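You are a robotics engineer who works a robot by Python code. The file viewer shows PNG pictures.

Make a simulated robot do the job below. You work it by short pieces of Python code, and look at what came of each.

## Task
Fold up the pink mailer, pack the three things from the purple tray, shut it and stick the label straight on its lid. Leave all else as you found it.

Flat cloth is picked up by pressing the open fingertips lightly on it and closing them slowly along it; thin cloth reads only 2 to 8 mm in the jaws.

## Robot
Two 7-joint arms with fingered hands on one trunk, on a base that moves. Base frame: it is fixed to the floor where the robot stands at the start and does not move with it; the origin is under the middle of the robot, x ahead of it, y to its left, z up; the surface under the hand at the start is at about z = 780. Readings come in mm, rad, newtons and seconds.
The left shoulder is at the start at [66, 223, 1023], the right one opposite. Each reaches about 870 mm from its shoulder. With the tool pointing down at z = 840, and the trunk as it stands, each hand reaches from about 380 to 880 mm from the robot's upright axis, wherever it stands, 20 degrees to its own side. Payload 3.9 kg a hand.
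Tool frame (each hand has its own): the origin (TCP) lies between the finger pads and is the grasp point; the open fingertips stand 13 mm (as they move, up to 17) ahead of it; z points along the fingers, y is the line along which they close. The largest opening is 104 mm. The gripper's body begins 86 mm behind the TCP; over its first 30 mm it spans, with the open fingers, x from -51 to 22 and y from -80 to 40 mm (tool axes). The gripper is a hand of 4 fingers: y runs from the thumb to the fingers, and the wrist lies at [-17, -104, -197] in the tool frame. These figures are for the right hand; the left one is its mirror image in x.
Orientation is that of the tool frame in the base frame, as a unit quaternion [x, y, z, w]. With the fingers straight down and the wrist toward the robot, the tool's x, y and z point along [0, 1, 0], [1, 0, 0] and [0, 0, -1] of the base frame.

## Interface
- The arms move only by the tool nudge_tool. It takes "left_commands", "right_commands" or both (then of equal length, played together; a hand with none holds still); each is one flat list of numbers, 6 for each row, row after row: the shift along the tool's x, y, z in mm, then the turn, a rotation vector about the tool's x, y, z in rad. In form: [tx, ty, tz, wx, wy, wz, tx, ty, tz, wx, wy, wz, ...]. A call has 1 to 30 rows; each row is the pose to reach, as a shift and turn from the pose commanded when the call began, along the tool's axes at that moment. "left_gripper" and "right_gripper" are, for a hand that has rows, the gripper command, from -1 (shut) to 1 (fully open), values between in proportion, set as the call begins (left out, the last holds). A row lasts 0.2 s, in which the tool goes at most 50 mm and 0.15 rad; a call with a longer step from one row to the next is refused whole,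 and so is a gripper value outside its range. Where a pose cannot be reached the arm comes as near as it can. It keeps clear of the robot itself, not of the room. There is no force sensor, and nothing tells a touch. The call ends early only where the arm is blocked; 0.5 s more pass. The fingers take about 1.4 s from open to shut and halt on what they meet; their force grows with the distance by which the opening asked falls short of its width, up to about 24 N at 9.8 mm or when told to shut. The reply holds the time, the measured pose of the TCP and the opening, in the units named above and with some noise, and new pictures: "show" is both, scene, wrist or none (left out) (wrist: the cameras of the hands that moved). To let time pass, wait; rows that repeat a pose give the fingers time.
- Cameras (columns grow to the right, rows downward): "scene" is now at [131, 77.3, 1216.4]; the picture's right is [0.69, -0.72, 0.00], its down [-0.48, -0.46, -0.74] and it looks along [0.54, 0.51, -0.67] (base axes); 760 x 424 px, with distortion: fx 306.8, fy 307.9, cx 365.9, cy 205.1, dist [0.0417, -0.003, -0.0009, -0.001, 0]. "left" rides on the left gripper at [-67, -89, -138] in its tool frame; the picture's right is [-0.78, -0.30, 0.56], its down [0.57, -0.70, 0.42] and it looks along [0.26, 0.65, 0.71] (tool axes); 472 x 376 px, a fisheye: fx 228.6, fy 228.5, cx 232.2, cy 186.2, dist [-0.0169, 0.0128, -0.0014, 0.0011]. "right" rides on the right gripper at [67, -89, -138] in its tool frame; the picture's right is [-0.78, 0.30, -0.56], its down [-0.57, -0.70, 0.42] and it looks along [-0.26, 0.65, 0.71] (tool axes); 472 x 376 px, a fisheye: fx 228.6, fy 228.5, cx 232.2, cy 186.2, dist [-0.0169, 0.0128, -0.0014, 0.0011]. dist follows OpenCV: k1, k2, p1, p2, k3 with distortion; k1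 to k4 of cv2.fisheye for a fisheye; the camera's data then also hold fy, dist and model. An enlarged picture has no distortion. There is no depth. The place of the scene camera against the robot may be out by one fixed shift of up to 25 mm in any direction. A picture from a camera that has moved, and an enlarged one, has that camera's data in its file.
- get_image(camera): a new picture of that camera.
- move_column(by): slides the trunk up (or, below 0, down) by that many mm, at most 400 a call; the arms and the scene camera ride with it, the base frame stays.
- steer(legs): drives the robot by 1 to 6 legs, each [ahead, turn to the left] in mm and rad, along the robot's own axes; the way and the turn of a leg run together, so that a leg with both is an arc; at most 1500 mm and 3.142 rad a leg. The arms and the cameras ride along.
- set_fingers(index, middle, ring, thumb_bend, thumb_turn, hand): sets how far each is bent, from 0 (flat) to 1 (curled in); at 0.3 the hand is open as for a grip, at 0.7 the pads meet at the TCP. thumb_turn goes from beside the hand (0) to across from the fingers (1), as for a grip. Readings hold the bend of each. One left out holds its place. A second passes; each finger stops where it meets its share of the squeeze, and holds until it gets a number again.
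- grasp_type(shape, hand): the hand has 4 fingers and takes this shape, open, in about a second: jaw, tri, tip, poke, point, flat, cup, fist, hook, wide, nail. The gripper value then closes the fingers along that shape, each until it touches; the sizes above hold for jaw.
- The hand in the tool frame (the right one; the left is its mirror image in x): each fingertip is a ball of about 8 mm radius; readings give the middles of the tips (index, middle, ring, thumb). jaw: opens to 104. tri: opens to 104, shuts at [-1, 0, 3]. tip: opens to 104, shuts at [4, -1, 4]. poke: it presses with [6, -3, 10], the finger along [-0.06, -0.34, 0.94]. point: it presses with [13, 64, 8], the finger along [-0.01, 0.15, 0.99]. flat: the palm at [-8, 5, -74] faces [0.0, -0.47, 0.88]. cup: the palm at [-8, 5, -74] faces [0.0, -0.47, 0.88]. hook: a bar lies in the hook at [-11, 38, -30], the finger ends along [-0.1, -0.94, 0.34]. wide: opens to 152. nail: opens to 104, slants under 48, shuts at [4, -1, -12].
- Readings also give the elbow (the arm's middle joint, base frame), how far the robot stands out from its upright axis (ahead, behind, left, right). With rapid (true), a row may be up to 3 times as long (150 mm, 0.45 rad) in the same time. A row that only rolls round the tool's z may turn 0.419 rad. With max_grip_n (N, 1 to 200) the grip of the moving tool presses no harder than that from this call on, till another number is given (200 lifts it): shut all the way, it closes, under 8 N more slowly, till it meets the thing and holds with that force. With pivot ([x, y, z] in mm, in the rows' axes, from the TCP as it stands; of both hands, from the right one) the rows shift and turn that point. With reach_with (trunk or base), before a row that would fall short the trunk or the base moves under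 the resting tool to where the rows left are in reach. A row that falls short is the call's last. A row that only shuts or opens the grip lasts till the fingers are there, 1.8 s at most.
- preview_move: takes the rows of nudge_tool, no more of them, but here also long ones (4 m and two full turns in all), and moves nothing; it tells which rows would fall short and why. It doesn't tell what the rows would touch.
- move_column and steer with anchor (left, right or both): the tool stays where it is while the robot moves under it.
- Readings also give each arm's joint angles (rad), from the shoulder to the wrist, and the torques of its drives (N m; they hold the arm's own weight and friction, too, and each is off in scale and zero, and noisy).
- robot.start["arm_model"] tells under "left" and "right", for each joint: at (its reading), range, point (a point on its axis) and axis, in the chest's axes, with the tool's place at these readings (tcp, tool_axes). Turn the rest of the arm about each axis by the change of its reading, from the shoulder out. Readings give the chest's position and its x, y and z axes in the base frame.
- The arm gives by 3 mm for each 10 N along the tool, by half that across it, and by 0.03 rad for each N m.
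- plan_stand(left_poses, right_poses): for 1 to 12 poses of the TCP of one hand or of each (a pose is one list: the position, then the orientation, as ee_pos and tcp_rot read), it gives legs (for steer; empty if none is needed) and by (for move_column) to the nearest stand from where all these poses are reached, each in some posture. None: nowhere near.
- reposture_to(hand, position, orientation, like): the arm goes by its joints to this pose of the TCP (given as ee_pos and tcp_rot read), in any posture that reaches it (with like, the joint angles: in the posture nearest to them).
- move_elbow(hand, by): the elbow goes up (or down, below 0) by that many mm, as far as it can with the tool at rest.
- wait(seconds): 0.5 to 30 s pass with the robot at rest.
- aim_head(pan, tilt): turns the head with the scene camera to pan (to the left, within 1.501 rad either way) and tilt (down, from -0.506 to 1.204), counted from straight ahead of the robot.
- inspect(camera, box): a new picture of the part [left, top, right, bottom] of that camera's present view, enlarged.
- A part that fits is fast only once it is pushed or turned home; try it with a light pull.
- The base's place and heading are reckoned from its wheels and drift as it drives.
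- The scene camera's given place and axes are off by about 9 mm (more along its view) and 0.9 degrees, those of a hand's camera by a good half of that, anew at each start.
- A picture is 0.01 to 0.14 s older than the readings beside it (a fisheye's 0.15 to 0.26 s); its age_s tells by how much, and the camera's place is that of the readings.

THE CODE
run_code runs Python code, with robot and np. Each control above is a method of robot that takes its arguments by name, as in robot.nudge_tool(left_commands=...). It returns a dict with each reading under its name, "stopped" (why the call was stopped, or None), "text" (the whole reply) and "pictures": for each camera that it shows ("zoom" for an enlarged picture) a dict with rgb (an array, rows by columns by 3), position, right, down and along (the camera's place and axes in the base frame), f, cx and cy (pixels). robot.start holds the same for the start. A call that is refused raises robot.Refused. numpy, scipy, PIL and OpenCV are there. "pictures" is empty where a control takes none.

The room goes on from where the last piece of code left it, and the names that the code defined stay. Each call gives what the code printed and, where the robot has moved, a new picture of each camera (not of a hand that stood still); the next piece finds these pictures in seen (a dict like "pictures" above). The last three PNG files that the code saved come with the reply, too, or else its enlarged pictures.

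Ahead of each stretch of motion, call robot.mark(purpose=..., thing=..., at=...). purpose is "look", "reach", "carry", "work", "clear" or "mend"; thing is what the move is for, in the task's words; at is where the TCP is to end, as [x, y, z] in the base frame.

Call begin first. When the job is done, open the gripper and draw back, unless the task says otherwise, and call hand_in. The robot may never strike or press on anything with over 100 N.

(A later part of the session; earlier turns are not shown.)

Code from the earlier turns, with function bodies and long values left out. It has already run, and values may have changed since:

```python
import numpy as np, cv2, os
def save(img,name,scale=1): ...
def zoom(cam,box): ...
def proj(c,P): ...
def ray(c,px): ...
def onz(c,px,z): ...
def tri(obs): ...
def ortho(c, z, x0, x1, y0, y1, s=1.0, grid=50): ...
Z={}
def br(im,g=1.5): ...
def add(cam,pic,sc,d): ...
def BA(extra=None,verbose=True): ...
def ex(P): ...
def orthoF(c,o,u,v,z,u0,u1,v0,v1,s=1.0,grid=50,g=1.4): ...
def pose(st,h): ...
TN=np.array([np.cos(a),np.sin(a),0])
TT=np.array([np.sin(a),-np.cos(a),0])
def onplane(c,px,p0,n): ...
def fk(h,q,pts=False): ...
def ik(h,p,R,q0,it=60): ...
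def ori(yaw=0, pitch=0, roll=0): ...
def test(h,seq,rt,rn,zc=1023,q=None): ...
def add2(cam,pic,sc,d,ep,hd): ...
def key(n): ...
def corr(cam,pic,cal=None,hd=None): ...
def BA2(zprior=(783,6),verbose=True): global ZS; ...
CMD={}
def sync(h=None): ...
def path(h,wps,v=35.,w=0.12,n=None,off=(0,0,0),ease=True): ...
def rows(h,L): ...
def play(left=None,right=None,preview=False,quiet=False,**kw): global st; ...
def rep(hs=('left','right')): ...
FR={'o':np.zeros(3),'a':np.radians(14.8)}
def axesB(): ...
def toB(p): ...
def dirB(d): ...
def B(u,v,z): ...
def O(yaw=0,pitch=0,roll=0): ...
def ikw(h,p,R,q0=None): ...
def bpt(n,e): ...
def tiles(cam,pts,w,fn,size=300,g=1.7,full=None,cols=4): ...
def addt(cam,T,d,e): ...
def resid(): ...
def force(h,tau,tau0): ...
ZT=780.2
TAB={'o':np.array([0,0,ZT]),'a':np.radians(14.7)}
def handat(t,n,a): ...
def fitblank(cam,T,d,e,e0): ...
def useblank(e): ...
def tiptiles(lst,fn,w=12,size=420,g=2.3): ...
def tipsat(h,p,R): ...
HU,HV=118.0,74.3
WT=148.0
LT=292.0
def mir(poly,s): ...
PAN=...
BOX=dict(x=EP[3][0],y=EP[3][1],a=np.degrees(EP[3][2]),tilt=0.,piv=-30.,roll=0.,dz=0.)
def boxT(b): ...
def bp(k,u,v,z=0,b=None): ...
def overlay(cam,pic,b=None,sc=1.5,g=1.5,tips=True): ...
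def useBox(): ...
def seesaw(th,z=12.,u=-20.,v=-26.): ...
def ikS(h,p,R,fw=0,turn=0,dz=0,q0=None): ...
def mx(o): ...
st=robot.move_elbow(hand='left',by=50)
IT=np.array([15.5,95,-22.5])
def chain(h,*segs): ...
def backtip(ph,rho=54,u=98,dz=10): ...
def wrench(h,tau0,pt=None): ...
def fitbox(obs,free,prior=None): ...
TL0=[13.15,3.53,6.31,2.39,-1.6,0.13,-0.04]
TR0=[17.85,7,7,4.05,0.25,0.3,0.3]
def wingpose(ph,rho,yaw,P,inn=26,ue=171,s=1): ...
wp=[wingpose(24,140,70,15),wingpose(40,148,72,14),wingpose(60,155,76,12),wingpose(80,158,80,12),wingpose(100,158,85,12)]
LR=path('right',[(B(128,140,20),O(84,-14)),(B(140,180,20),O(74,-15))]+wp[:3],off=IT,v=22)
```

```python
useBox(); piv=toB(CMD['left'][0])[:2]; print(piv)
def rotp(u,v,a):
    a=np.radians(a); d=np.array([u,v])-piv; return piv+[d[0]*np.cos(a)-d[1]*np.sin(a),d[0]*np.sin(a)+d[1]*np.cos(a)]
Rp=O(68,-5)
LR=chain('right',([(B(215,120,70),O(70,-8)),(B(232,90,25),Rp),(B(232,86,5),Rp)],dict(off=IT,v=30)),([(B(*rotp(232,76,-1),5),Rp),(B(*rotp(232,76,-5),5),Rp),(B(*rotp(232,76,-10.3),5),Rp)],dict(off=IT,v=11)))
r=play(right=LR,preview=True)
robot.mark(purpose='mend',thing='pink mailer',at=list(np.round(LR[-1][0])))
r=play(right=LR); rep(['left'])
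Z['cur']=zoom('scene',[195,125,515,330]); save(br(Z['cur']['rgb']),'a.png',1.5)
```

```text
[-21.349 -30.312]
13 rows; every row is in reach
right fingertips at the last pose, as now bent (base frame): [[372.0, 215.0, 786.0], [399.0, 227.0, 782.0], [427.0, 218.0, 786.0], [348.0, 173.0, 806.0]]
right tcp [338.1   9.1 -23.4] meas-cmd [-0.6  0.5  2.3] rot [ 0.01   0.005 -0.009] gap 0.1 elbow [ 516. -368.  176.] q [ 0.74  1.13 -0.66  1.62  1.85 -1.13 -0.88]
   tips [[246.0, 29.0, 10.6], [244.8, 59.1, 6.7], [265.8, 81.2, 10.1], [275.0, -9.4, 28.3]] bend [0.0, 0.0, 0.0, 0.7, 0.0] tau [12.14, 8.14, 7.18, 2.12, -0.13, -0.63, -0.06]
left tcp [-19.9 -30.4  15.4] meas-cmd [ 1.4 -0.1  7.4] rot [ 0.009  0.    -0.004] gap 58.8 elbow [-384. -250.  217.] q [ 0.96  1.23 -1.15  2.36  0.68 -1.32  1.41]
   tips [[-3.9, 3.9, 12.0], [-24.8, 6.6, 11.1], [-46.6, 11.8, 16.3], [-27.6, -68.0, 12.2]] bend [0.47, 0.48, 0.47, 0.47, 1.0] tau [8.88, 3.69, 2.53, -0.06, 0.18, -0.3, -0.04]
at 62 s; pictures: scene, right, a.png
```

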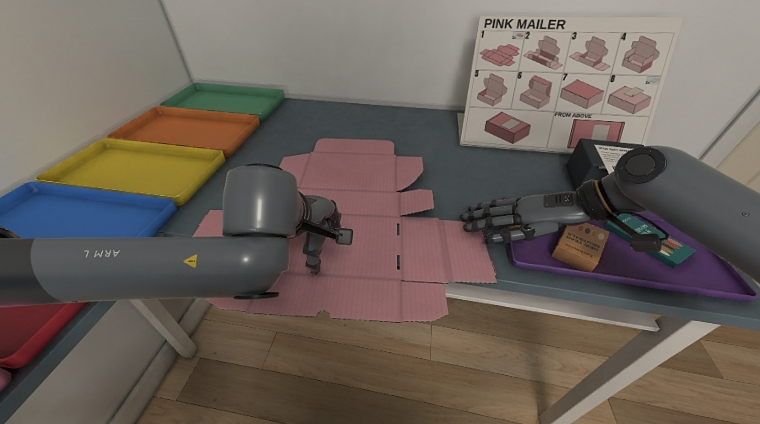

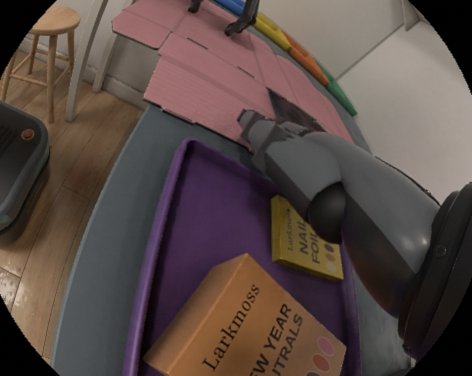

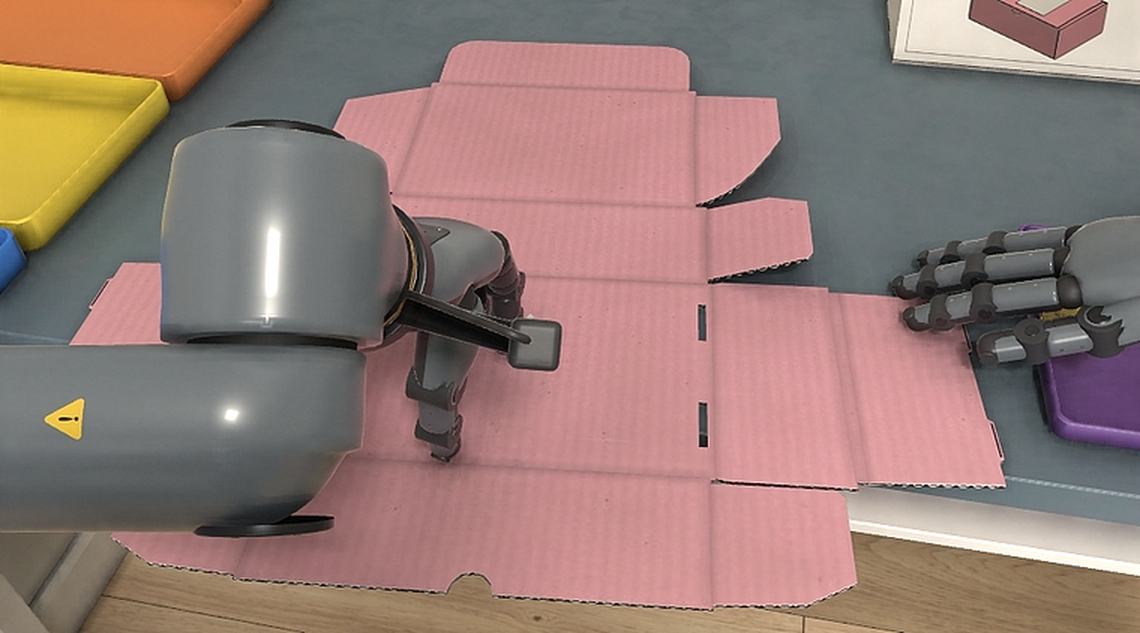

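```python
fitbox([('scene',Z['cur'],1.5,{('floor',111.6,39.2):(702,322),('floor',111.6,-39.2):(703.5,424.5),('iR',268.9,-67.8):(1005,483),('eFR',184.6,-128.4):(857,580),('F',0,-136):(470,573),('lid',107.8,LT):(695,92),('lid',-107.8,LT):(433,82),('iL',-268.9,68.6):(122,262)})],['x','y','a'])
da=BOX['a']-13.7; print(da)
LR=path('right',[(B(*rotp(232,76,-10.3-da/2),4),Rp),(B(*rotp(232,76,-10.3-da),4),Rp)],off=IT,v=10)
r=play(right=LR); rep(['left'])
Z['cur']=zoom('scene',[195,125,515,330]); save(br(Z['cur']['rgb']),'a.png',1.5)
```

```text
{'x': 244.9, 'y': 428.2, 'a': 20.7} origin in frame [-0.2 -3.5] rms 0.74
6.9939129092086425
right tcp [343.1 -24.2 -24.3] meas-cmd [-0.8  0.2  2.4] rot [ 0.007  0.011 -0.015] gap 0.1 elbow [ 532. -400.  182.] q [ 0.65  1.24 -0.63  1.76  1.9  -1.08 -0.86]
   tips [[251.0, -3.6, 8.7], [251.8, 26.2, 6.2], [271.4, 48.4, 9.4], [280.2, -42.3, 27.7]] bend [0.0, 0.0, 0.0, 0.7, 0.0] tau [9.93, 9.04, 4.71, 1.94, -0.09, -1.01, -0.19]
left tcp [-19.7 -30.9  15.3] meas-cmd [ 1.6 -0.6  7.3] rot [ 0.004 -0.003 -0.009] gap 58.8 elbow [-384. -251.  217.] q [ 0.96  1.23 -1.15  2.36  0.69 -1.31  1.4 ]
   tips [[-4.1, 1.4, 11.2], [-25.1, 5.5, 12.9], [-46.2, 11.4, 15.9], [-28.6, -71.2, 12.4]] bend [0.5, 0.49, 0.47, 0.46, 1.0] tau [8.37, 4.48, 3.15, -0.05, -0.27, -0.2, 0.06]
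at 63 s; pictures: scene, right, a.png
```

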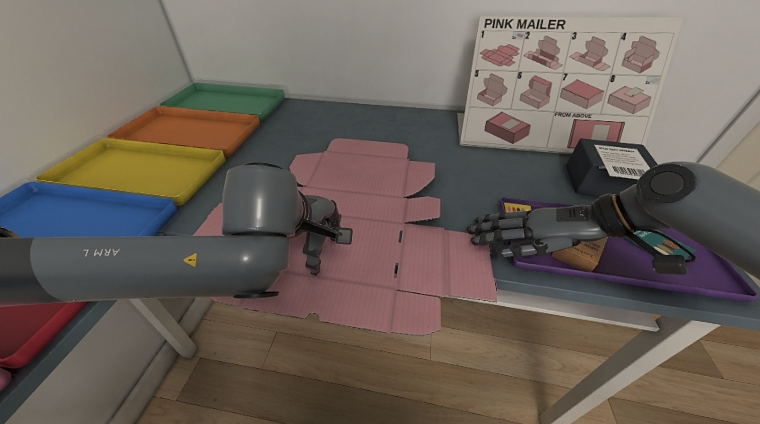

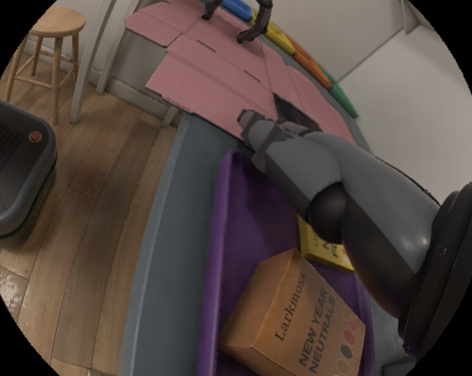

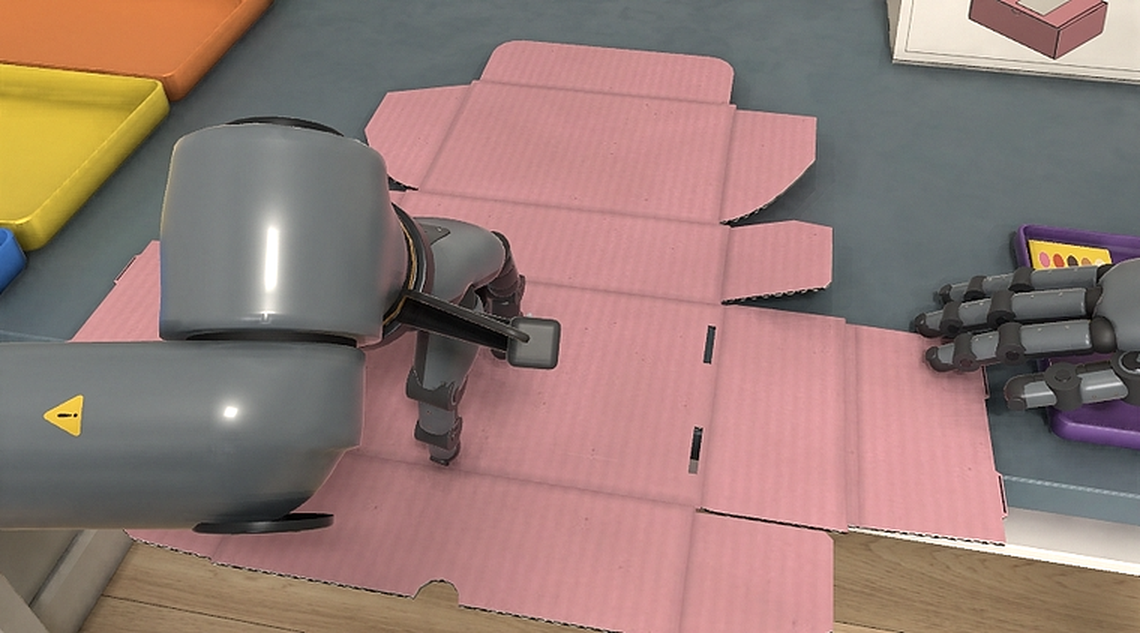

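```python
fitbox([('scene',Z['cur'],1.5,{('floor',111.6,39.2):(709.5,344),('floor',111.6,-39.2):(696,450),('iR',268.9,-67.8):(1006,542),('F',0,-136):(438,580),('lid',107.8,LT):(736,104),('lid',-107.8,LT):(472,80),('iL',-268.9,68.6):(151,240),('wL',-171,263.5):(385,93)})],['x','y','a'])
useBox(); ept=315.3*TN-350*TT
E2=onz(corr('scene',Z['cur']),np.array([1070,485])/1.5,ZT); print('edge',toB(E2),toB(CMD['left'][0]))
def caps(a,b,ra,rb,n=5): return [(np.array(a)+(np.array(b)-np.array(a))*t,ra+(rb-ra)*t) for t in np.linspace(0,1,n)]
def handflat(s=1):
    S=[]
    for nm,J in dict(index=[(14,29,-80),(15,64,-53),(15.5,82,-35),(15.5,95,-23)],middle=[(-11,33,-80),(-11,72,-53),(-11,92,-33),(-10.5,106,-20)],ring=[(-35,29,-80),(-37,65,-54),(-38,84,-35),(-38.5,97,-23.5)]).items():
        for a,b,ra,rb in zip(J[:-1],J[1:],[11,9.5,9],[9.5,9,8.5]): S+=[(nm,p,r) for p,r in caps(a,b,ra,rb)]
    J=[(10,-34,-94),(36,14,-84),(44,38,-64),(41,56,-47.5)]
    for a,b,ra,rb in zip(J[:-1],J[1:],[13,13,11],[13,11,9.5]): S+=[('thumb',p,r) for p,r in caps(a,b,ra,rb)]
    for x in [10,-11,-33]: S+=[('palm',p,r) for p,r in caps((x,18,-88),(x*0.6-5,-40,-120),14,18,6)]
    S+=[('flange',np.array([-17,-56,-135.]),40),('cam',np.array([67,-98,-150.]),20),('wrist',np.array([-17,-104,-197.]),58)]
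    return [(n,p*[s,1,1],r) for n,p,r in S]
def pdist(k,T,Pw):
    R,t=T[k]; q=R.T@(Pw-t); poly=np.array(PAN[k][3],np.float32)
    d=-cv2.pointPolygonTest(poly,(float(q[0]),float(q[1])),True); dz=max(abs(q[2]+1.5)-1.5,0)
    return np.hypot(max(d,0),dz),q
def contacts(S,p,R,b,thr=3,panels=None):
    T=boxT(b); out={}
    for n,c,r in S:
        Pw=p+R@c
        if Pw[2]-r-ZT<thr: out[(n,'table')]=min(out.get((n,'table'),(99,)),(round(Pw[2]-r-ZT,1),))
        for k in (panels or PAN):
            d,q=pdist(k,T,Pw)
            if d-r<thr and d-r<out.get((n,k),(99,))[0]: out[(n,k)]=(round(float(d-r),1),[int(x) for x in np.round(q)])
    return out
HF=handflat(); TH=np.array([41,56,-47.5])
def lidpose(ph,rho,yaw,P,ut,tilt=0,off=TH,a=12.5):
    b=dict(BOX); b.update(tilt=tilt,Bk=ph,lid=0,wR=26); R=O(yaw,-P)
    return bp('lid' if rho>74 else 'Bk',ut,HV+rho,-a,b)-R@off,R,b
for args in [(3,105,80,15,105,15),(20,105,80,15,105),(40,110,82,15,105),(60,115,85,15,105),(80,115,88,15,105),(100,115,90,15,105),(112,115,90,15,105)]:
    p,R,b=lidpose(*args); print(args,np.round(toB(p+R@IT)),'ik',ikw('right',p,R)[1].round(1),contacts(HF,p,R,b))
```

```text
{'x': 239.4, 'y': 425.9, 'a': 14.5} origin in frame [-0.2 -9.5] rms 1.09
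edge [308.648 -25.262   0.   ] [-17.616 -23.891   8.   ]
(3, 105, 80, 15, 105, 15) [ 66. 206.  36.] ik 0.0 {('index', 'wR'): (-2.2, [142, 206, -12]), ('index', 'lid'): (-1.5, [113, 207, -9]), ('thumb', 'wR'): (-6.4, [124, 176, -8]), ('thumb', 'lid'): (-3.1, [110, 179, -9]), ('palm', 'wR'): (-3.1, [156, 210, -14])}
(20, 105, 80, 15, 105) [ 66. 210.  13.] ik 4.8 {('index', 'wR'): (-1.3, [130, 207, -12]), ('index', 'lid'): (-0.8, [113, 207, -10]), ('thumb', 'wR'): (-6.5, [124, 177, -8]), ('thumb', 'lid'): (-3.2, [110, 179, -9]), ('palm', 'wR'): (-2.1, [155, 210, -15])}
(40, 110, 82, 15, 105) [ 65. 198.  50.] ik 0.0 {('thumb', 'wR'): (-6.0, [124, 187, -8]), ('thumb', 'lid'): (-3.0, [110, 185, -9])}
(60, 115, 85, 15, 105) [ 63. 172.  82.] ik 0.0 {('thumb', 'wR'): (-3.5, [123, 197, -10]), ('thumb', 'lid'): (-2.4, [110, 191, -10])}
(80, 115, 88, 15, 105) [ 62. 134. 100.] ik 0.0 {('thumb', 'wR'): (-1.4, [105, 192, -11]), ('thumb', 'lid'): (-1.4, [110, 192, -11])}
(100, 115, 90, 15, 105) [ 61.  92. 104.] ik 0.0 {('thumb', 'wR'): (-0.2, [105, 192, -12]), ('thumb', 'lid'): (-0.3, [110, 192, -12])}
(112, 115, 90, 15, 105) [ 61.  68. 100.] ik 0.0 {('thumb', 'lid'): (0.0, [105, 189, -13]), ('thumb', 'wR'): (0.4, [105, 192, -13])}
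at 63 s; pictures: none, as the robot has not moved
```

```python
EDGE=-26.; BOX['piv']=EDGE; hu,hv,_=toB(CMD['left'][0])
LL=[CMD['left']]*3+path('left',[seesaw(5,10,hu,hv),seesaw(10,10.5,hu,hv),seesaw(16,11,hu,hv)],n=7)
p0=toB(CMD['right'][0]+CMD['right'][1]@IT); print(p0)
LR=path('right',[(B(p0[0],p0[1]+4,40),O(76,-6)),(B(235,110,52),O(74,-12)),(B(215,165,30),O(74,-18)),(B(190,180,15),O(76,-20)),(B(130,192,14),O(78,-20)),(B(70,203,14),O(78,-20))],off=IT,v=27)
b=dict(BOX); b.update(tilt=16,Bk=1.5,lid=-1.5)
for i,(p,R) in enumerate(LR):
    if i>6: print(i,np.round(toB(p+R@IT)),contacts(HF,p,R,b,2))
r=play(left=LL,right=LR,preview=True)
```

```text
[248.428  44.727   4.   ]
7 [199. 177.  18.] {}
8 [176. 183.  15.] {}
9 [151. 188.  14.] {}
10 [127. 193.  14.] {}
11 [106. 197.  14.] {}
12 [ 87. 200.  14.] {}
13 [ 70. 203.  14.] {}
14 rows; every row is in reach
left fingertips at the last pose, as now bent (base frame): [[245.0, 434.0, 798.0], [240.0, 455.0, 799.0], [236.0, 476.0, 802.0], [172.0, 428.0, 778.0]]
right fingertips at the last pose, as now bent (base frame): [[451.0, 410.0, 795.0], [479.0, 422.0, 795.0], [507.0, 413.0, 795.0], [430.0, 363.0, 803.0]]
at 63 s; pictures: scene
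```

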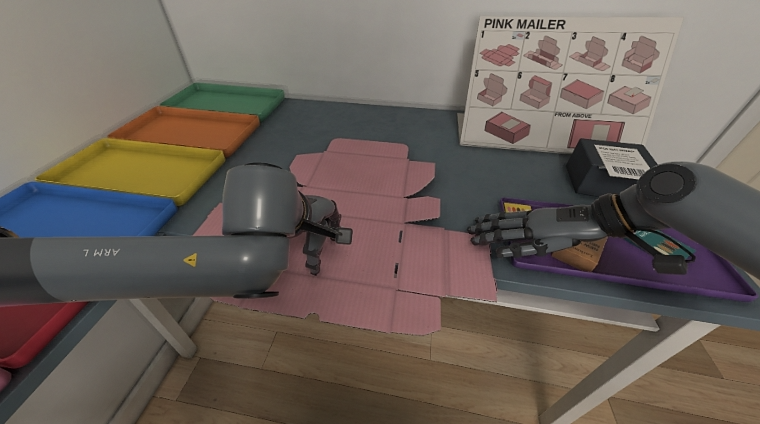

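```python
LL=LL[1:]
robot.mark(purpose='reach',thing='pink mailer: back wall and lid',at=list(np.round(LR[-1][0])))
r=play(left=LL,right=LR)
BOX.update(tilt=15.5,Bk=1.5,lid=-1.5)
Z['cur']=zoom('scene',[195,95,535,340]); save(overlay('scene',Z['cur']),'a.png')
print(wrench('left',TL0,(0,36,10)),wrench('right',TR0,IT))
```

```text
left tcp [-16.8 -27.5  14.4] meas-cmd [ 0.8 -0.5  3.2] rot [-0.     0.001 -0.004] gap 56.6 elbow [-352. -320.  196.] q [ 0.82  1.25 -1.22  2.44  0.2  -1.28  1.57]
   tips [[-6.3, 7.0, 19.8], [-27.0, 7.9, 21.4], [-49.7, 8.4, 25.2], [-18.3, -64.6, 1.9]] bend [0.49, 0.49, 0.47, 0.49, 1.0] tau [9.62, 3.9, 4.44, 2.73, -0.93, 0.22, 0.06]
right tcp [154.4 199.9 -40. ] meas-cmd [ 1.3 -1.3 -0.4] rot [-0.002 -0.003 -0.005] gap 0.1 elbow [ 369. -159.  168.] q [ 1.16  0.41 -0.64  0.63  1.83 -1.14 -1.24]
   tips [[71.2, 202.2, 15.2], [65.1, 230.6, 14.1], [81.4, 256.0, 15.4], [109.8, 167.9, 23.0]] bend [0.0, 0.0, 0.0, 0.7, 0.0] tau [20.22, 5.07, 3.89, 5.46, 0.2, 0.3, 0.28]
[-1.7 -4.5 -3.2] [-3.8  0.1 -0.2]
at 67 s; pictures: scene, right, left, a.png
```

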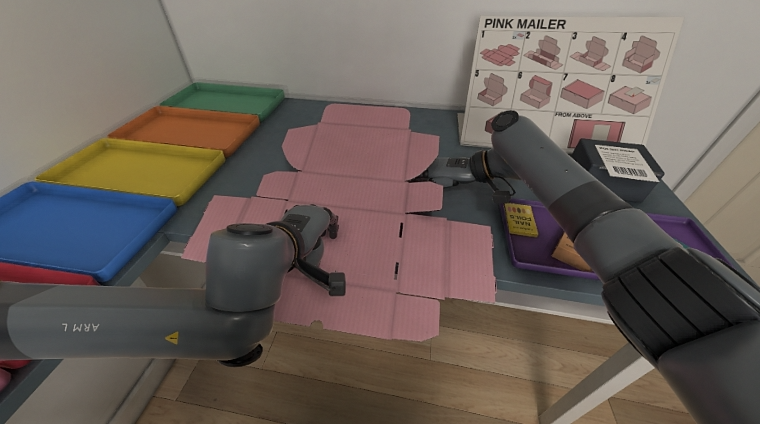

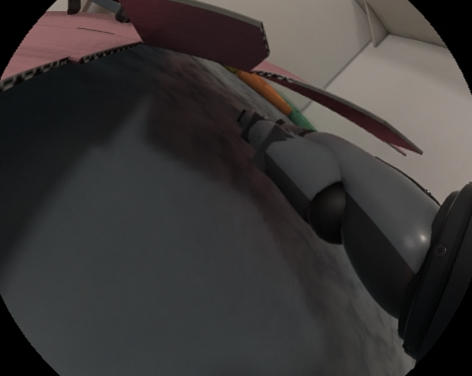

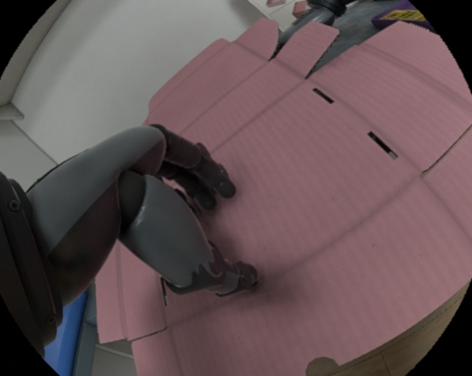

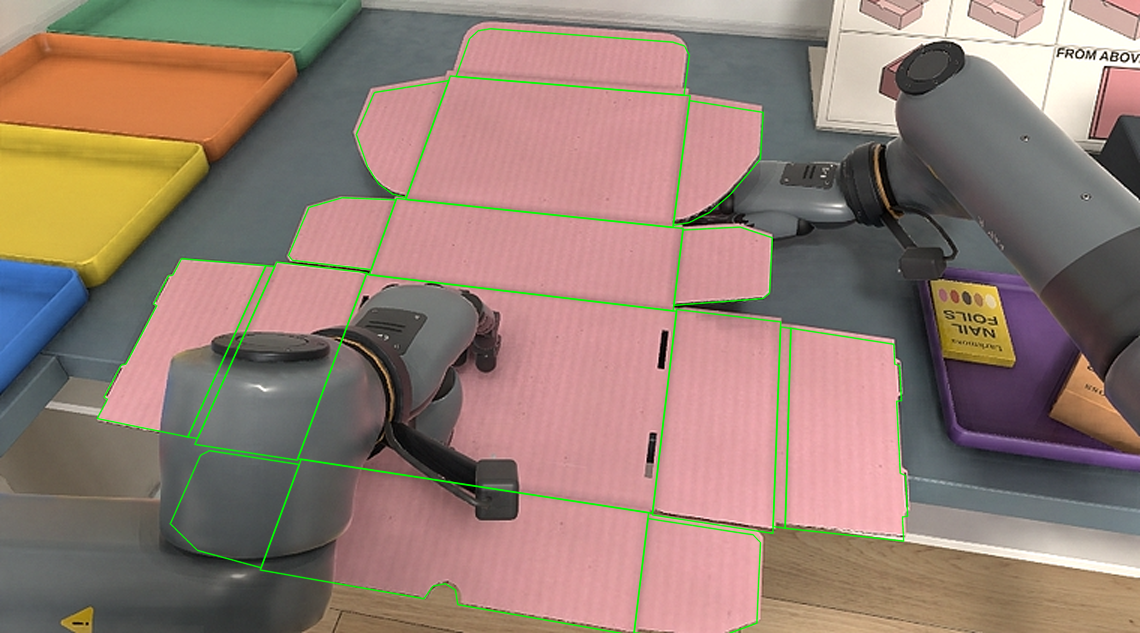

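```python
BOX.update(tilt=0.)
def lp(ph,yaw,P,rho=106,ut=102):
    p,R,b=lidpose(ph,rho,yaw,P,ut); return p+R@TH,R
LL=path('left',[seesaw(10,9.5,hu,hv),seesaw(5,7,hu,hv),seesaw(0,4.5,hu,hv)],n=6)
LR=chain('right',([lp(22,78,20)],dict(off=TH,n=5)),([lp(30,79,19),lp(40,81,18),lp(50,83,16),lp(62,85,15)],dict(off=TH,v=11)))
r=play(left=LL,right=LR,preview=True)
robot.mark(purpose='work',thing='pink mailer: back wall',at=list(np.round(LR[-1][0])))
r=play(left=LL,right=LR)
BOX.update(Bk=60.,lid=0.)
Z['cur']=zoom('scene',[170,20,540,345]); save(overlay('scene',Z['cur']),'a.png')
save(overlay('right',robot.get_image(camera='right')['pictures']['right'],sc=2.2),'b.png')
print(wrench('left',TL0,(0,36,10)),wrench('right',TR0,IT))
```

```text
13 rows; every row is in reach
left fingertips at the last pose, as now bent (base frame): [[249.0, 435.0, 782.0], [245.0, 456.0, 783.0], [240.0, 477.0, 786.0], [175.0, 427.0, 784.0]]
right fingertips at the last pose, as now bent (base frame): [[413.0, 409.0, 857.0], [437.0, 425.0, 855.0], [467.0, 420.0, 858.0], [395.0, 362.0, 869.0]]
left tcp [-17.1 -23.5  15.5] meas-cmd [ 0.5  0.4 11. ] rot [ 0.021 -0.001 -0.005] gap 61.3 elbow [-342. -298.  220.] q [ 0.96  1.23 -1.17  2.36  0.66 -1.3   1.42]
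   tips [[-6.2, 17.5, 12.4], [-27.3, 12.5, 13.3], [-50.0, 14.0, 16.8], [-17.4, -61.2, 12.1]] bend [0.44, 0.49, 0.47, 0.46, 1.0] tau [6.0, 2.89, 1.07, -0.57, 1.33, -0.21, -0.14]
right tcp [146.4 170.2  30.2] meas-cmd [-0.8 -2.1 -0.1] rot [-0.001 -0.002 -0.005] gap 96.2 elbow [ 384. -166.  155.] q [ 1.1   0.42 -0.42  0.94  1.54 -1.37 -1.02]
   tips [[59.2, 162.6, 78.2], [49.8, 190.1, 76.0], [62.7, 217.3, 78.3], [101.3, 134.6, 90.0]] bend [0.0, 0.0, 0.0, 0.34, 0.0] tau [20.67, 4.63, 5.37, 5.9, 0.5, 0.12, 0.24]
[  0.5   5.5 -16.7] [-4.2 -1.5  1.6]
at 70 s; pictures: scene, right, left, a.png, b.png
```

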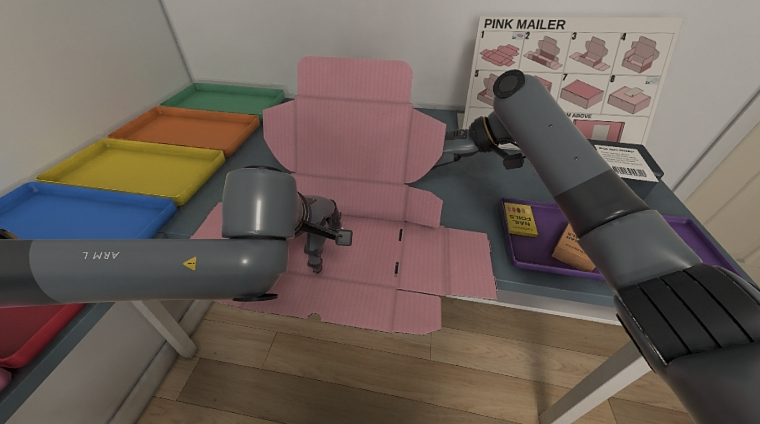

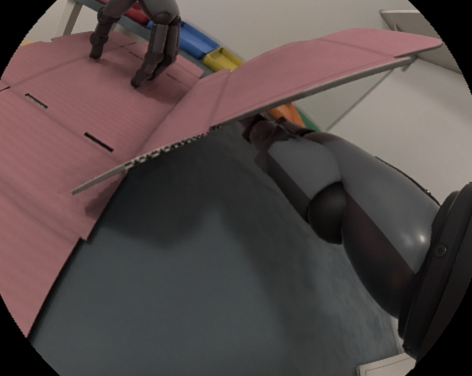

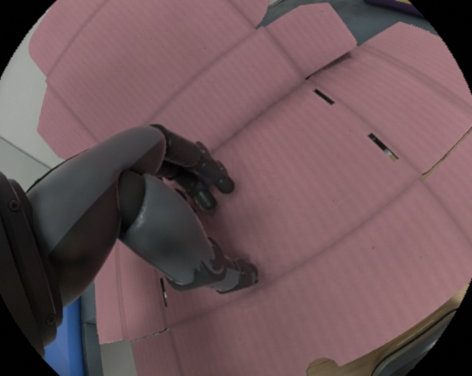

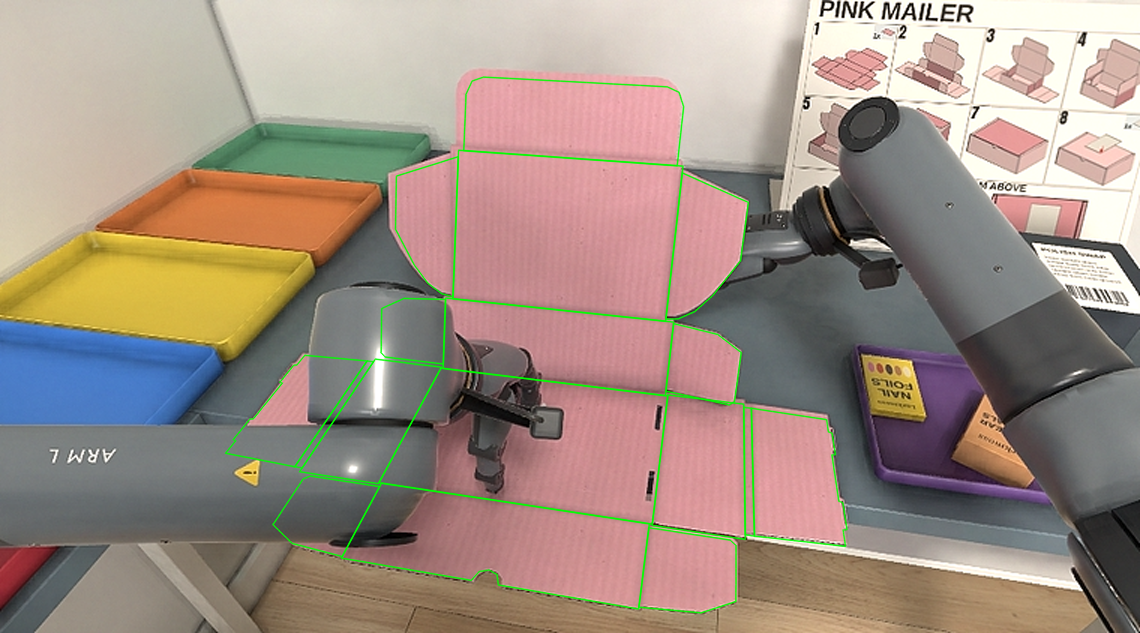

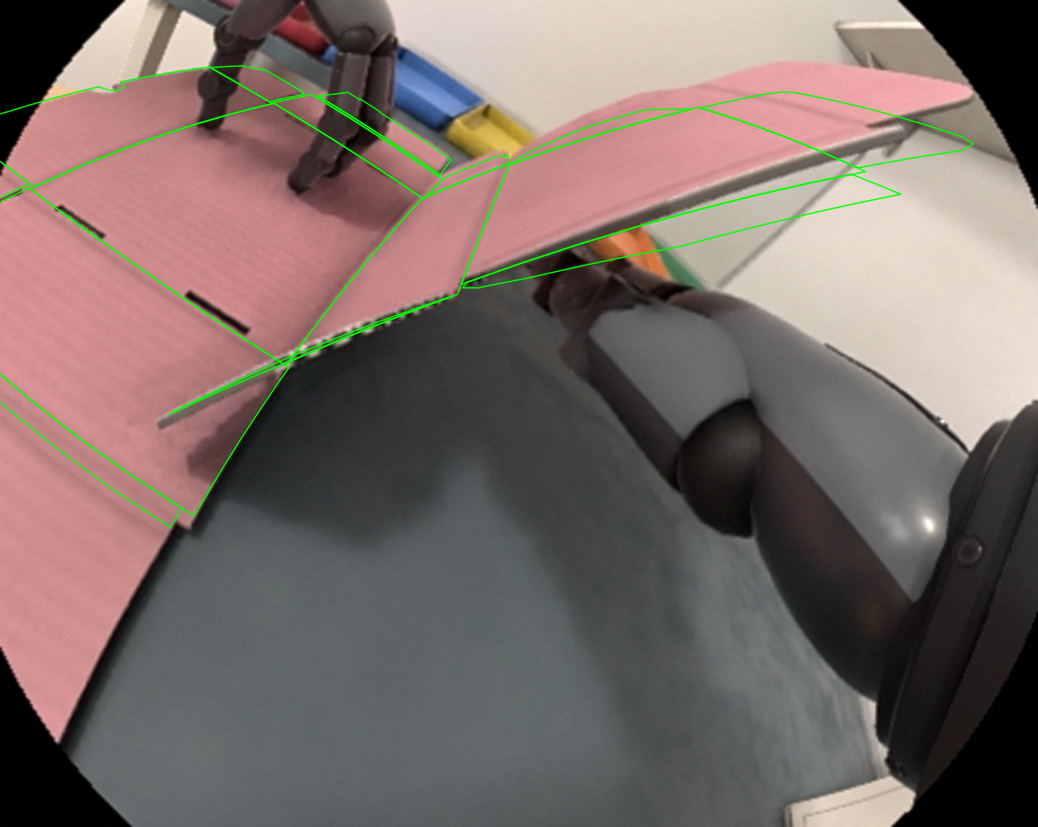

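```python
LR=path('right',[lp(74,87,15),lp(86,89,15),lp(98,90,15),lp(111,90,15)],off=TH,v=12)
r=play(right=LR); rep(['left'])
BOX.update(Bk=109.,lid=4.)
Z['cur']=zoom('scene',[150,20,540,345]); save(overlay('scene',Z['cur']),'a.png')
Z['rc']=robot.get_image(camera='right')['pictures']['right']; save(overlay('right',Z['rc'],sc=2.2),'b.png')
print(wrench('left',TL0,(0,36,10)),wrench('right',TR0,IT))
```

```text
right tcp [143.8  86.9  47.5] meas-cmd [-0.  -2.1  1.5] rot [-0.008  0.004 -0.012] gap 96.2 elbow [ 433. -205.  110.] q [ 0.87  0.53 -0.39  1.46  1.55 -1.43 -0.81]
   tips [[58.3, 71.2, 96.0], [46.1, 99.3, 93.8], [56.8, 127.5, 95.8], [98.8, 51.8, 107.5]] bend [0.0, 0.0, 0.0, 0.71, 0.0] tau [15.36, 3.97, 4.82, 5.73, 0.47, -0.55, -0.08]
left tcp [-15.8 -22.9  16.7] meas-cmd [ 1.8  1.  12.2] rot [ 0.019 -0.008 -0.004] gap 58.2 elbow [-343. -298.  219.] q [ 0.97  1.23 -1.16  2.36  0.67 -1.3   1.42]
   tips [[-5.9, 11.6, 13.4], [-26.8, 15.3, 13.5], [-48.7, 14.5, 17.6], [-15.9, -59.8, 12.1]] bend [0.49, 0.46, 0.47, 0.47, 1.0] tau [3.84, 3.32, 0.27, -0.93, 1.54, -0.18, -0.16]
[ -0.4   5.4 -19.4] [-3.3 -5.2 -3.3]
at 72 s; pictures: scene, right, a.png, b.png
```

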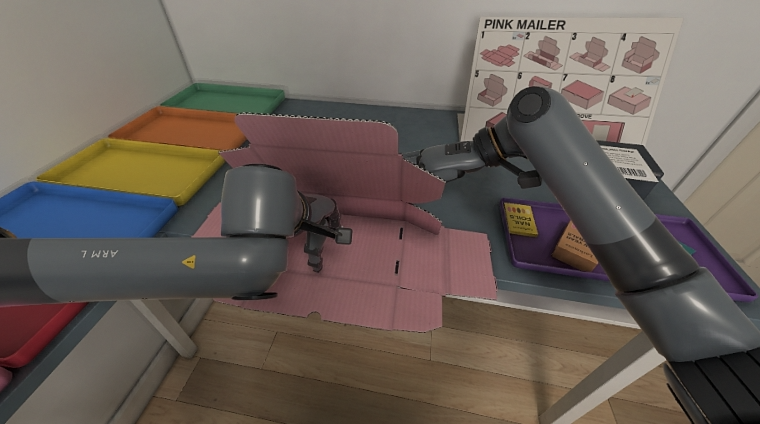

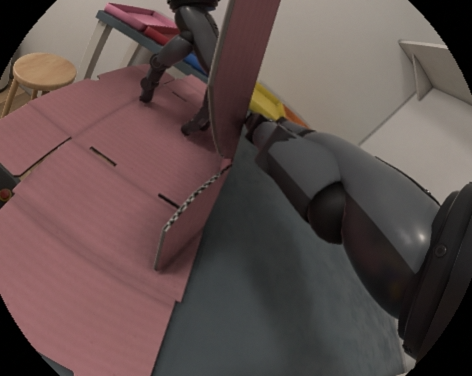

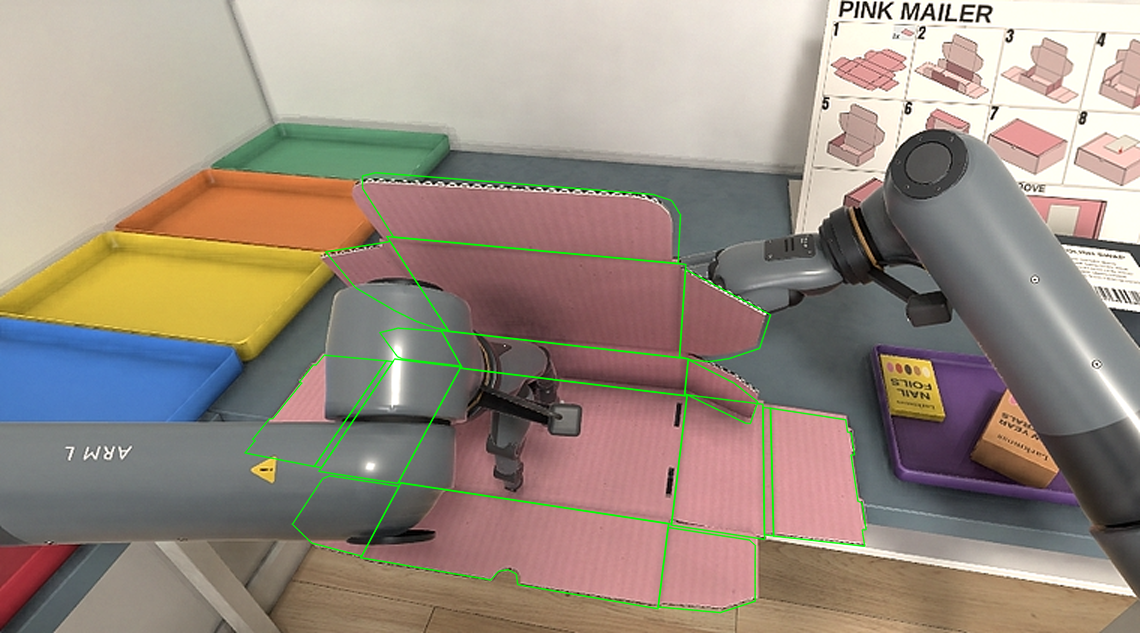

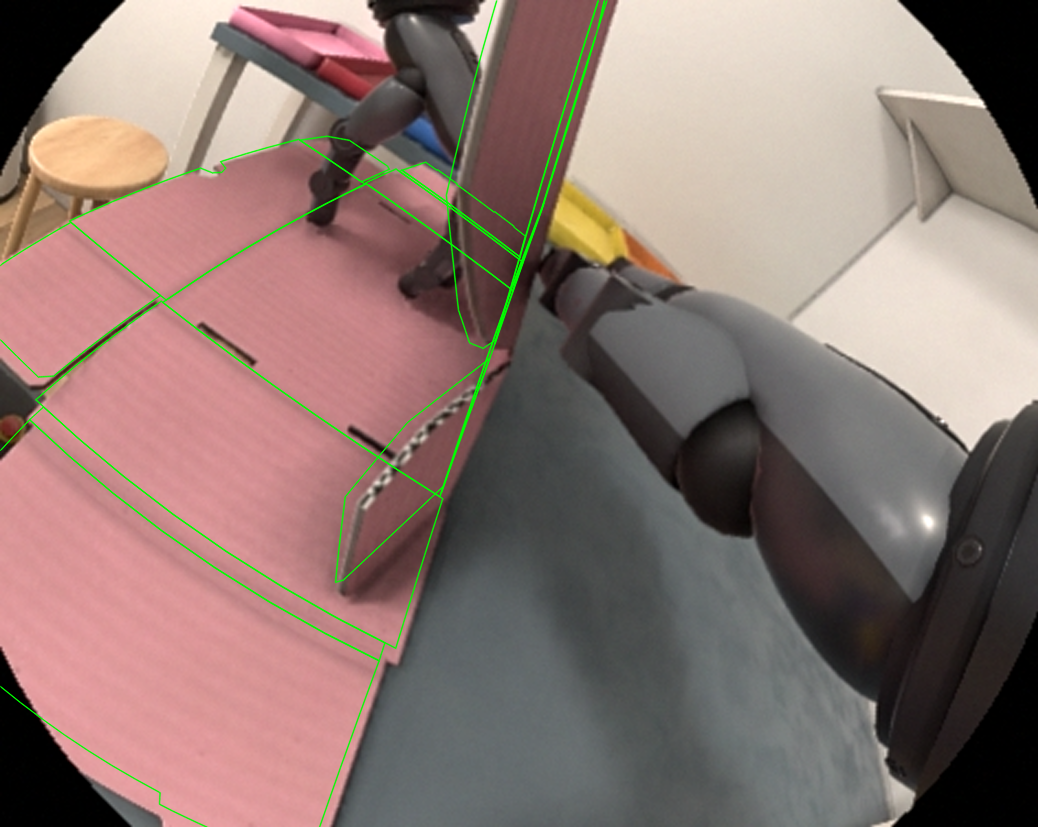

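```python
robot.mark(purpose='clear',thing='pink mailer: back wall',at=list(np.round(B(190,150,40))))
LR=path('right',[lp(95,90,15),lp(80,89,15,ut=112),lp(66,87,15,ut=135)],off=TH,v=18)
r=play(right=LR); rep(['left'])
BOX.update(Bk=85.,lid=2.)
Z['cur']=zoom('scene',[150,20,540,345]); save(overlay('scene',Z['cur']),'a.png')
Z['rc']=robot.get_image(camera='right')['pictures']['right']; save(overlay('right',Z['rc'],sc=2.2),'b.png')
```

```text
right tcp [178.1 169.   32.2] meas-cmd [-0.8  1.4 -2.1] rot [-0.    -0.002 -0.001] gap 96.2 elbow [ 393. -168.  160.] q [ 1.1   0.45 -0.38  0.92  1.56 -1.45 -1.08]
   tips [[91.7, 156.5, 80.1], [80.8, 185.1, 78.0], [92.6, 212.8, 80.3], [132.7, 134.5, 92.4]] bend [0.0, 0.0, 0.0, 0.7, 0.0] tau [19.68, 5.74, 3.92, 6.22, 0.25, 0.46, 0.24]
left tcp [-14.8 -22.3  15.7] meas-cmd [ 2.8  1.6 11.2] rot [ 0.013 -0.    -0.01 ] gap 58.6 elbow [-344. -295.  220.] q [ 0.97  1.23 -1.16  2.36  0.68 -1.3   1.41]
   tips [[-4.8, 14.2, 12.3], [-25.6, 15.9, 12.4], [-47.6, 15.3, 16.7], [-14.9, -61.3, 11.6]] bend [0.48, 0.47, 0.47, 0.48, 1.0] tau [5.46, 3.29, 1.07, 1.21, 1.58, -0.18, -0.13]
at 75 s; pictures: scene, right, a.png, b.png
```

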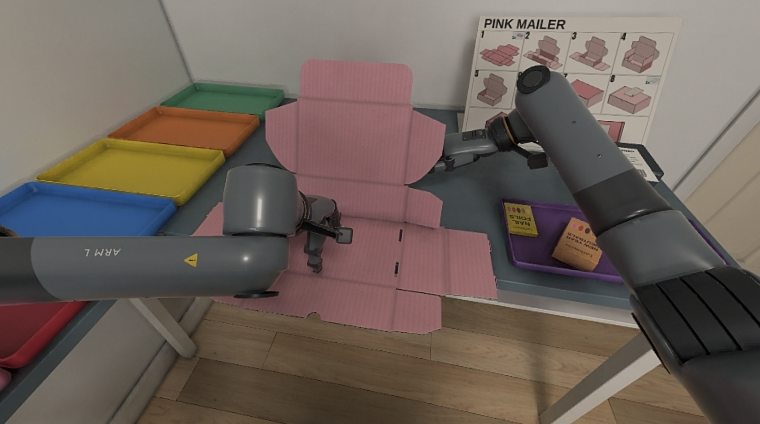

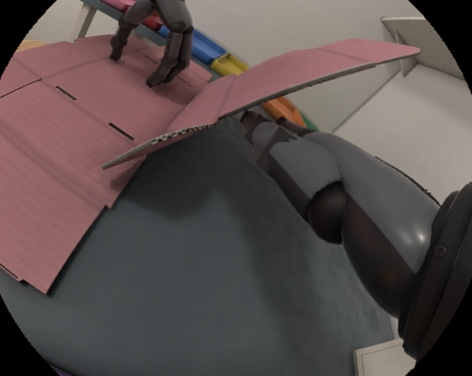

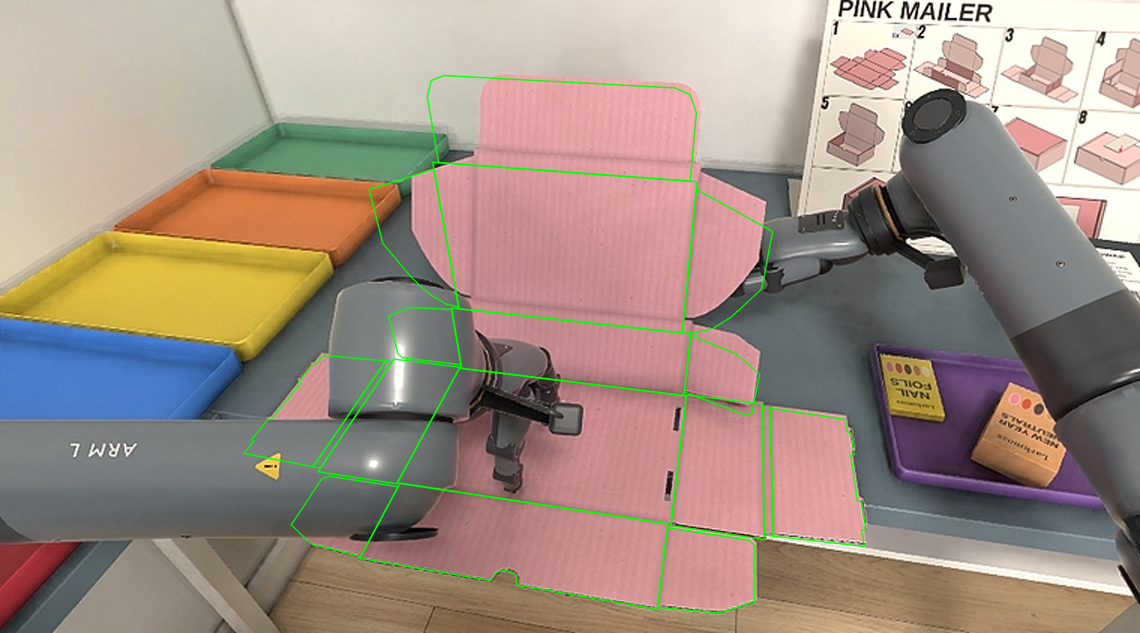

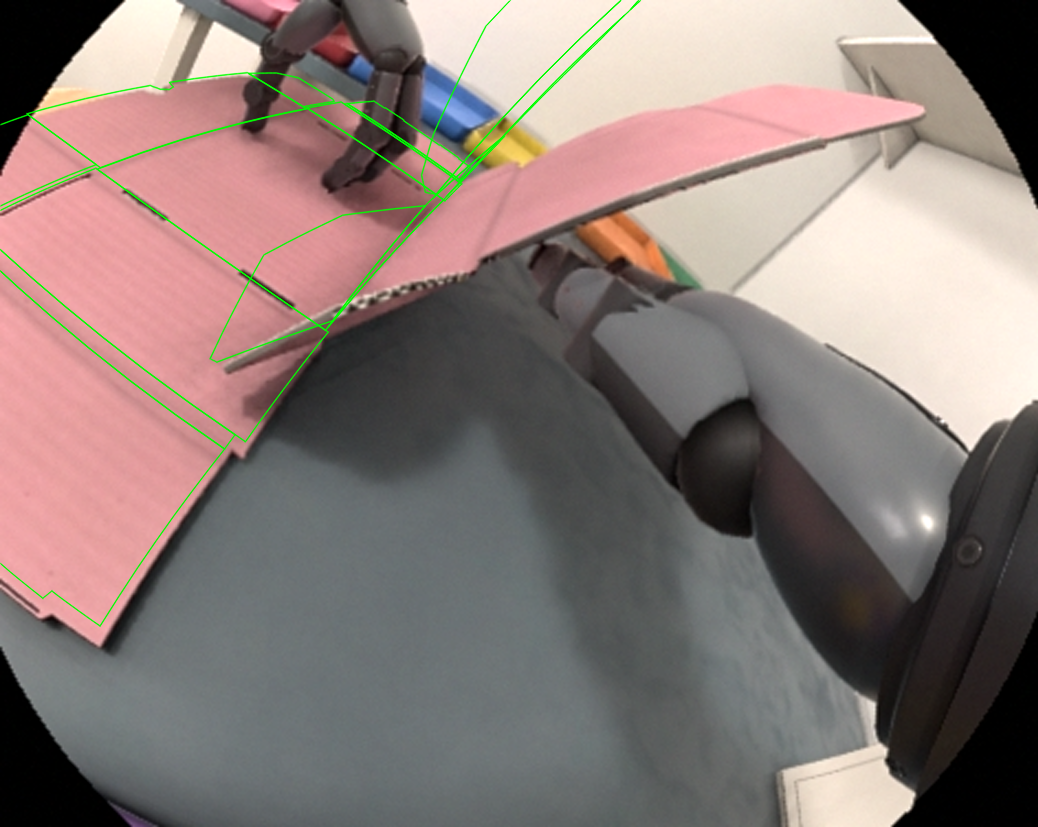

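```python
BOX.update(Bk=62.,lid=2.)
Z['rz']=zoom('right',[195,75,305,165]); save(br(Z['rz']['rgb'],2.6),'b.png',1.6)
fitbox([('scene',Z['cur'],1.5,{('floor',111.6,39.2):(677,419),('floor',111.6,-39.2):(669,485),('iR',268.9,-67.8):(866,541),('Bk',107.8,WT):(686,318),('lid',107.8,LT):(699,162),('lid',-107.8,LT):(474,149),('wR',171,263.5):(767,201),('wL',-171,263.5):(412,171),('wL',-171,212):(413,224),('eBR',184.6,130):(760,351),('iL',-268.9,68.6):(323,353)}),
('right',Z['rc'],2.2,{('eBR',184.6,83):(226,369),('Bk',-107.8,WT):(515,165),('lid',107.8,LT):(826,141)})],['x','y','a','Bk','lid','eBR','wR'])
save(overlay('scene',Z['cur']),'a.png')
print(contacts(HF,*pose(st,'right'),BOX,12))
```

```text
{'x': 242.7, 'y': 425.8, 'a': 14.7, 'Bk': 63.8, 'lid': -1.4, 'eBR': 19.9, 'wR': 17.7} origin in frame [0.9 3.2] rms 1.54
{('thumb', 'wR'): (-1.8, [153, 186, -12])}
at 75 s; pictures: b.png, a.png
```

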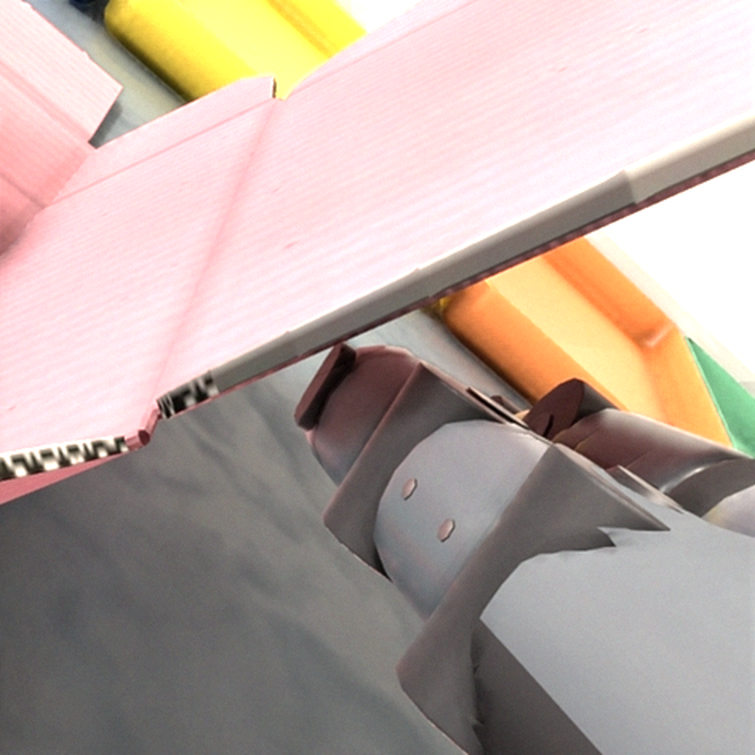

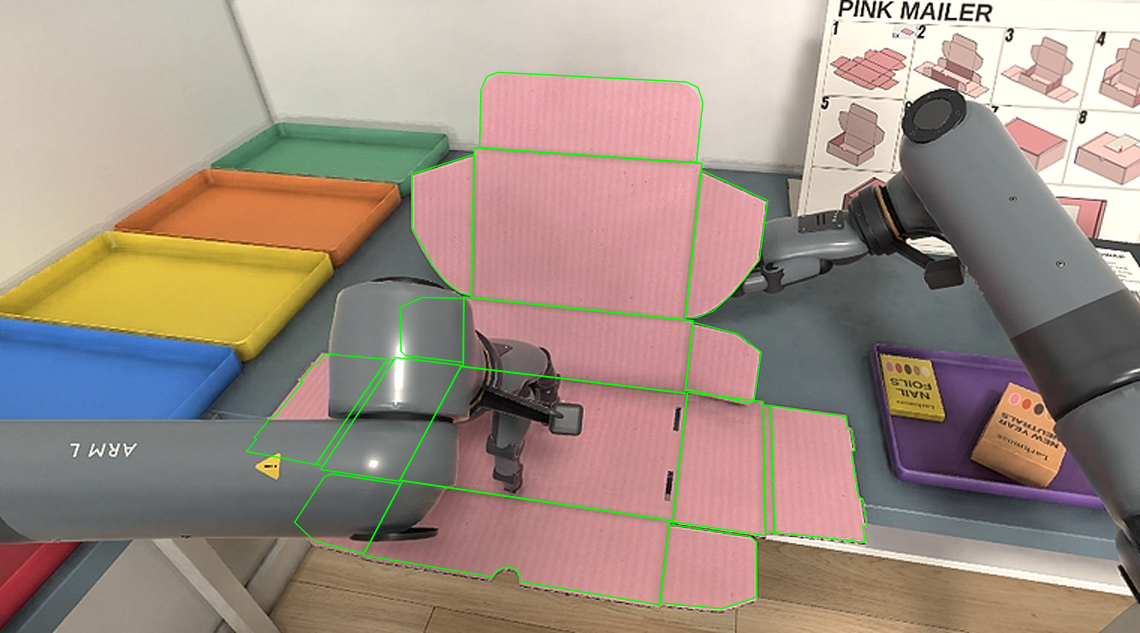

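```python
useBox()
LR=path('right',[lp(52,84,16,ut=115),lp(38,81,18,ut=102)],off=TH,v=16)
r=play(right=LR)
BOX.update(Bk=50.,lid=-1.)
Z['cur']=zoom('scene',[150,20,540,345]); save(overlay('scene',Z['cur']),'a.png')
Z['rc']=robot.get_image(camera='right')['pictures']['right']; save(overlay('right',Z['rc'],sc=2.2),'b.png')
```

```text
right tcp [145.1 199.5  -4.2] meas-cmd [-1.4 -0.5 -0. ] rot [-0.002  0.     0.004] gap 96.2 elbow [ 331. -157.  194.] q [ 1.27  0.29 -0.37  0.46  1.56 -1.3  -1.27]
   tips [[60.7, 195.3, 48.3], [52.5, 224.8, 46.8], [67.2, 251.2, 48.5], [100.6, 164.3, 58.1]] bend [0.0, 0.0, 0.0, 0.7, 0.0] tau [21.34, 4.69, 2.69, 6.04, 0.24, 0.32, 0.27]
at 76 s; pictures: scene, right, a.png, b.png
```

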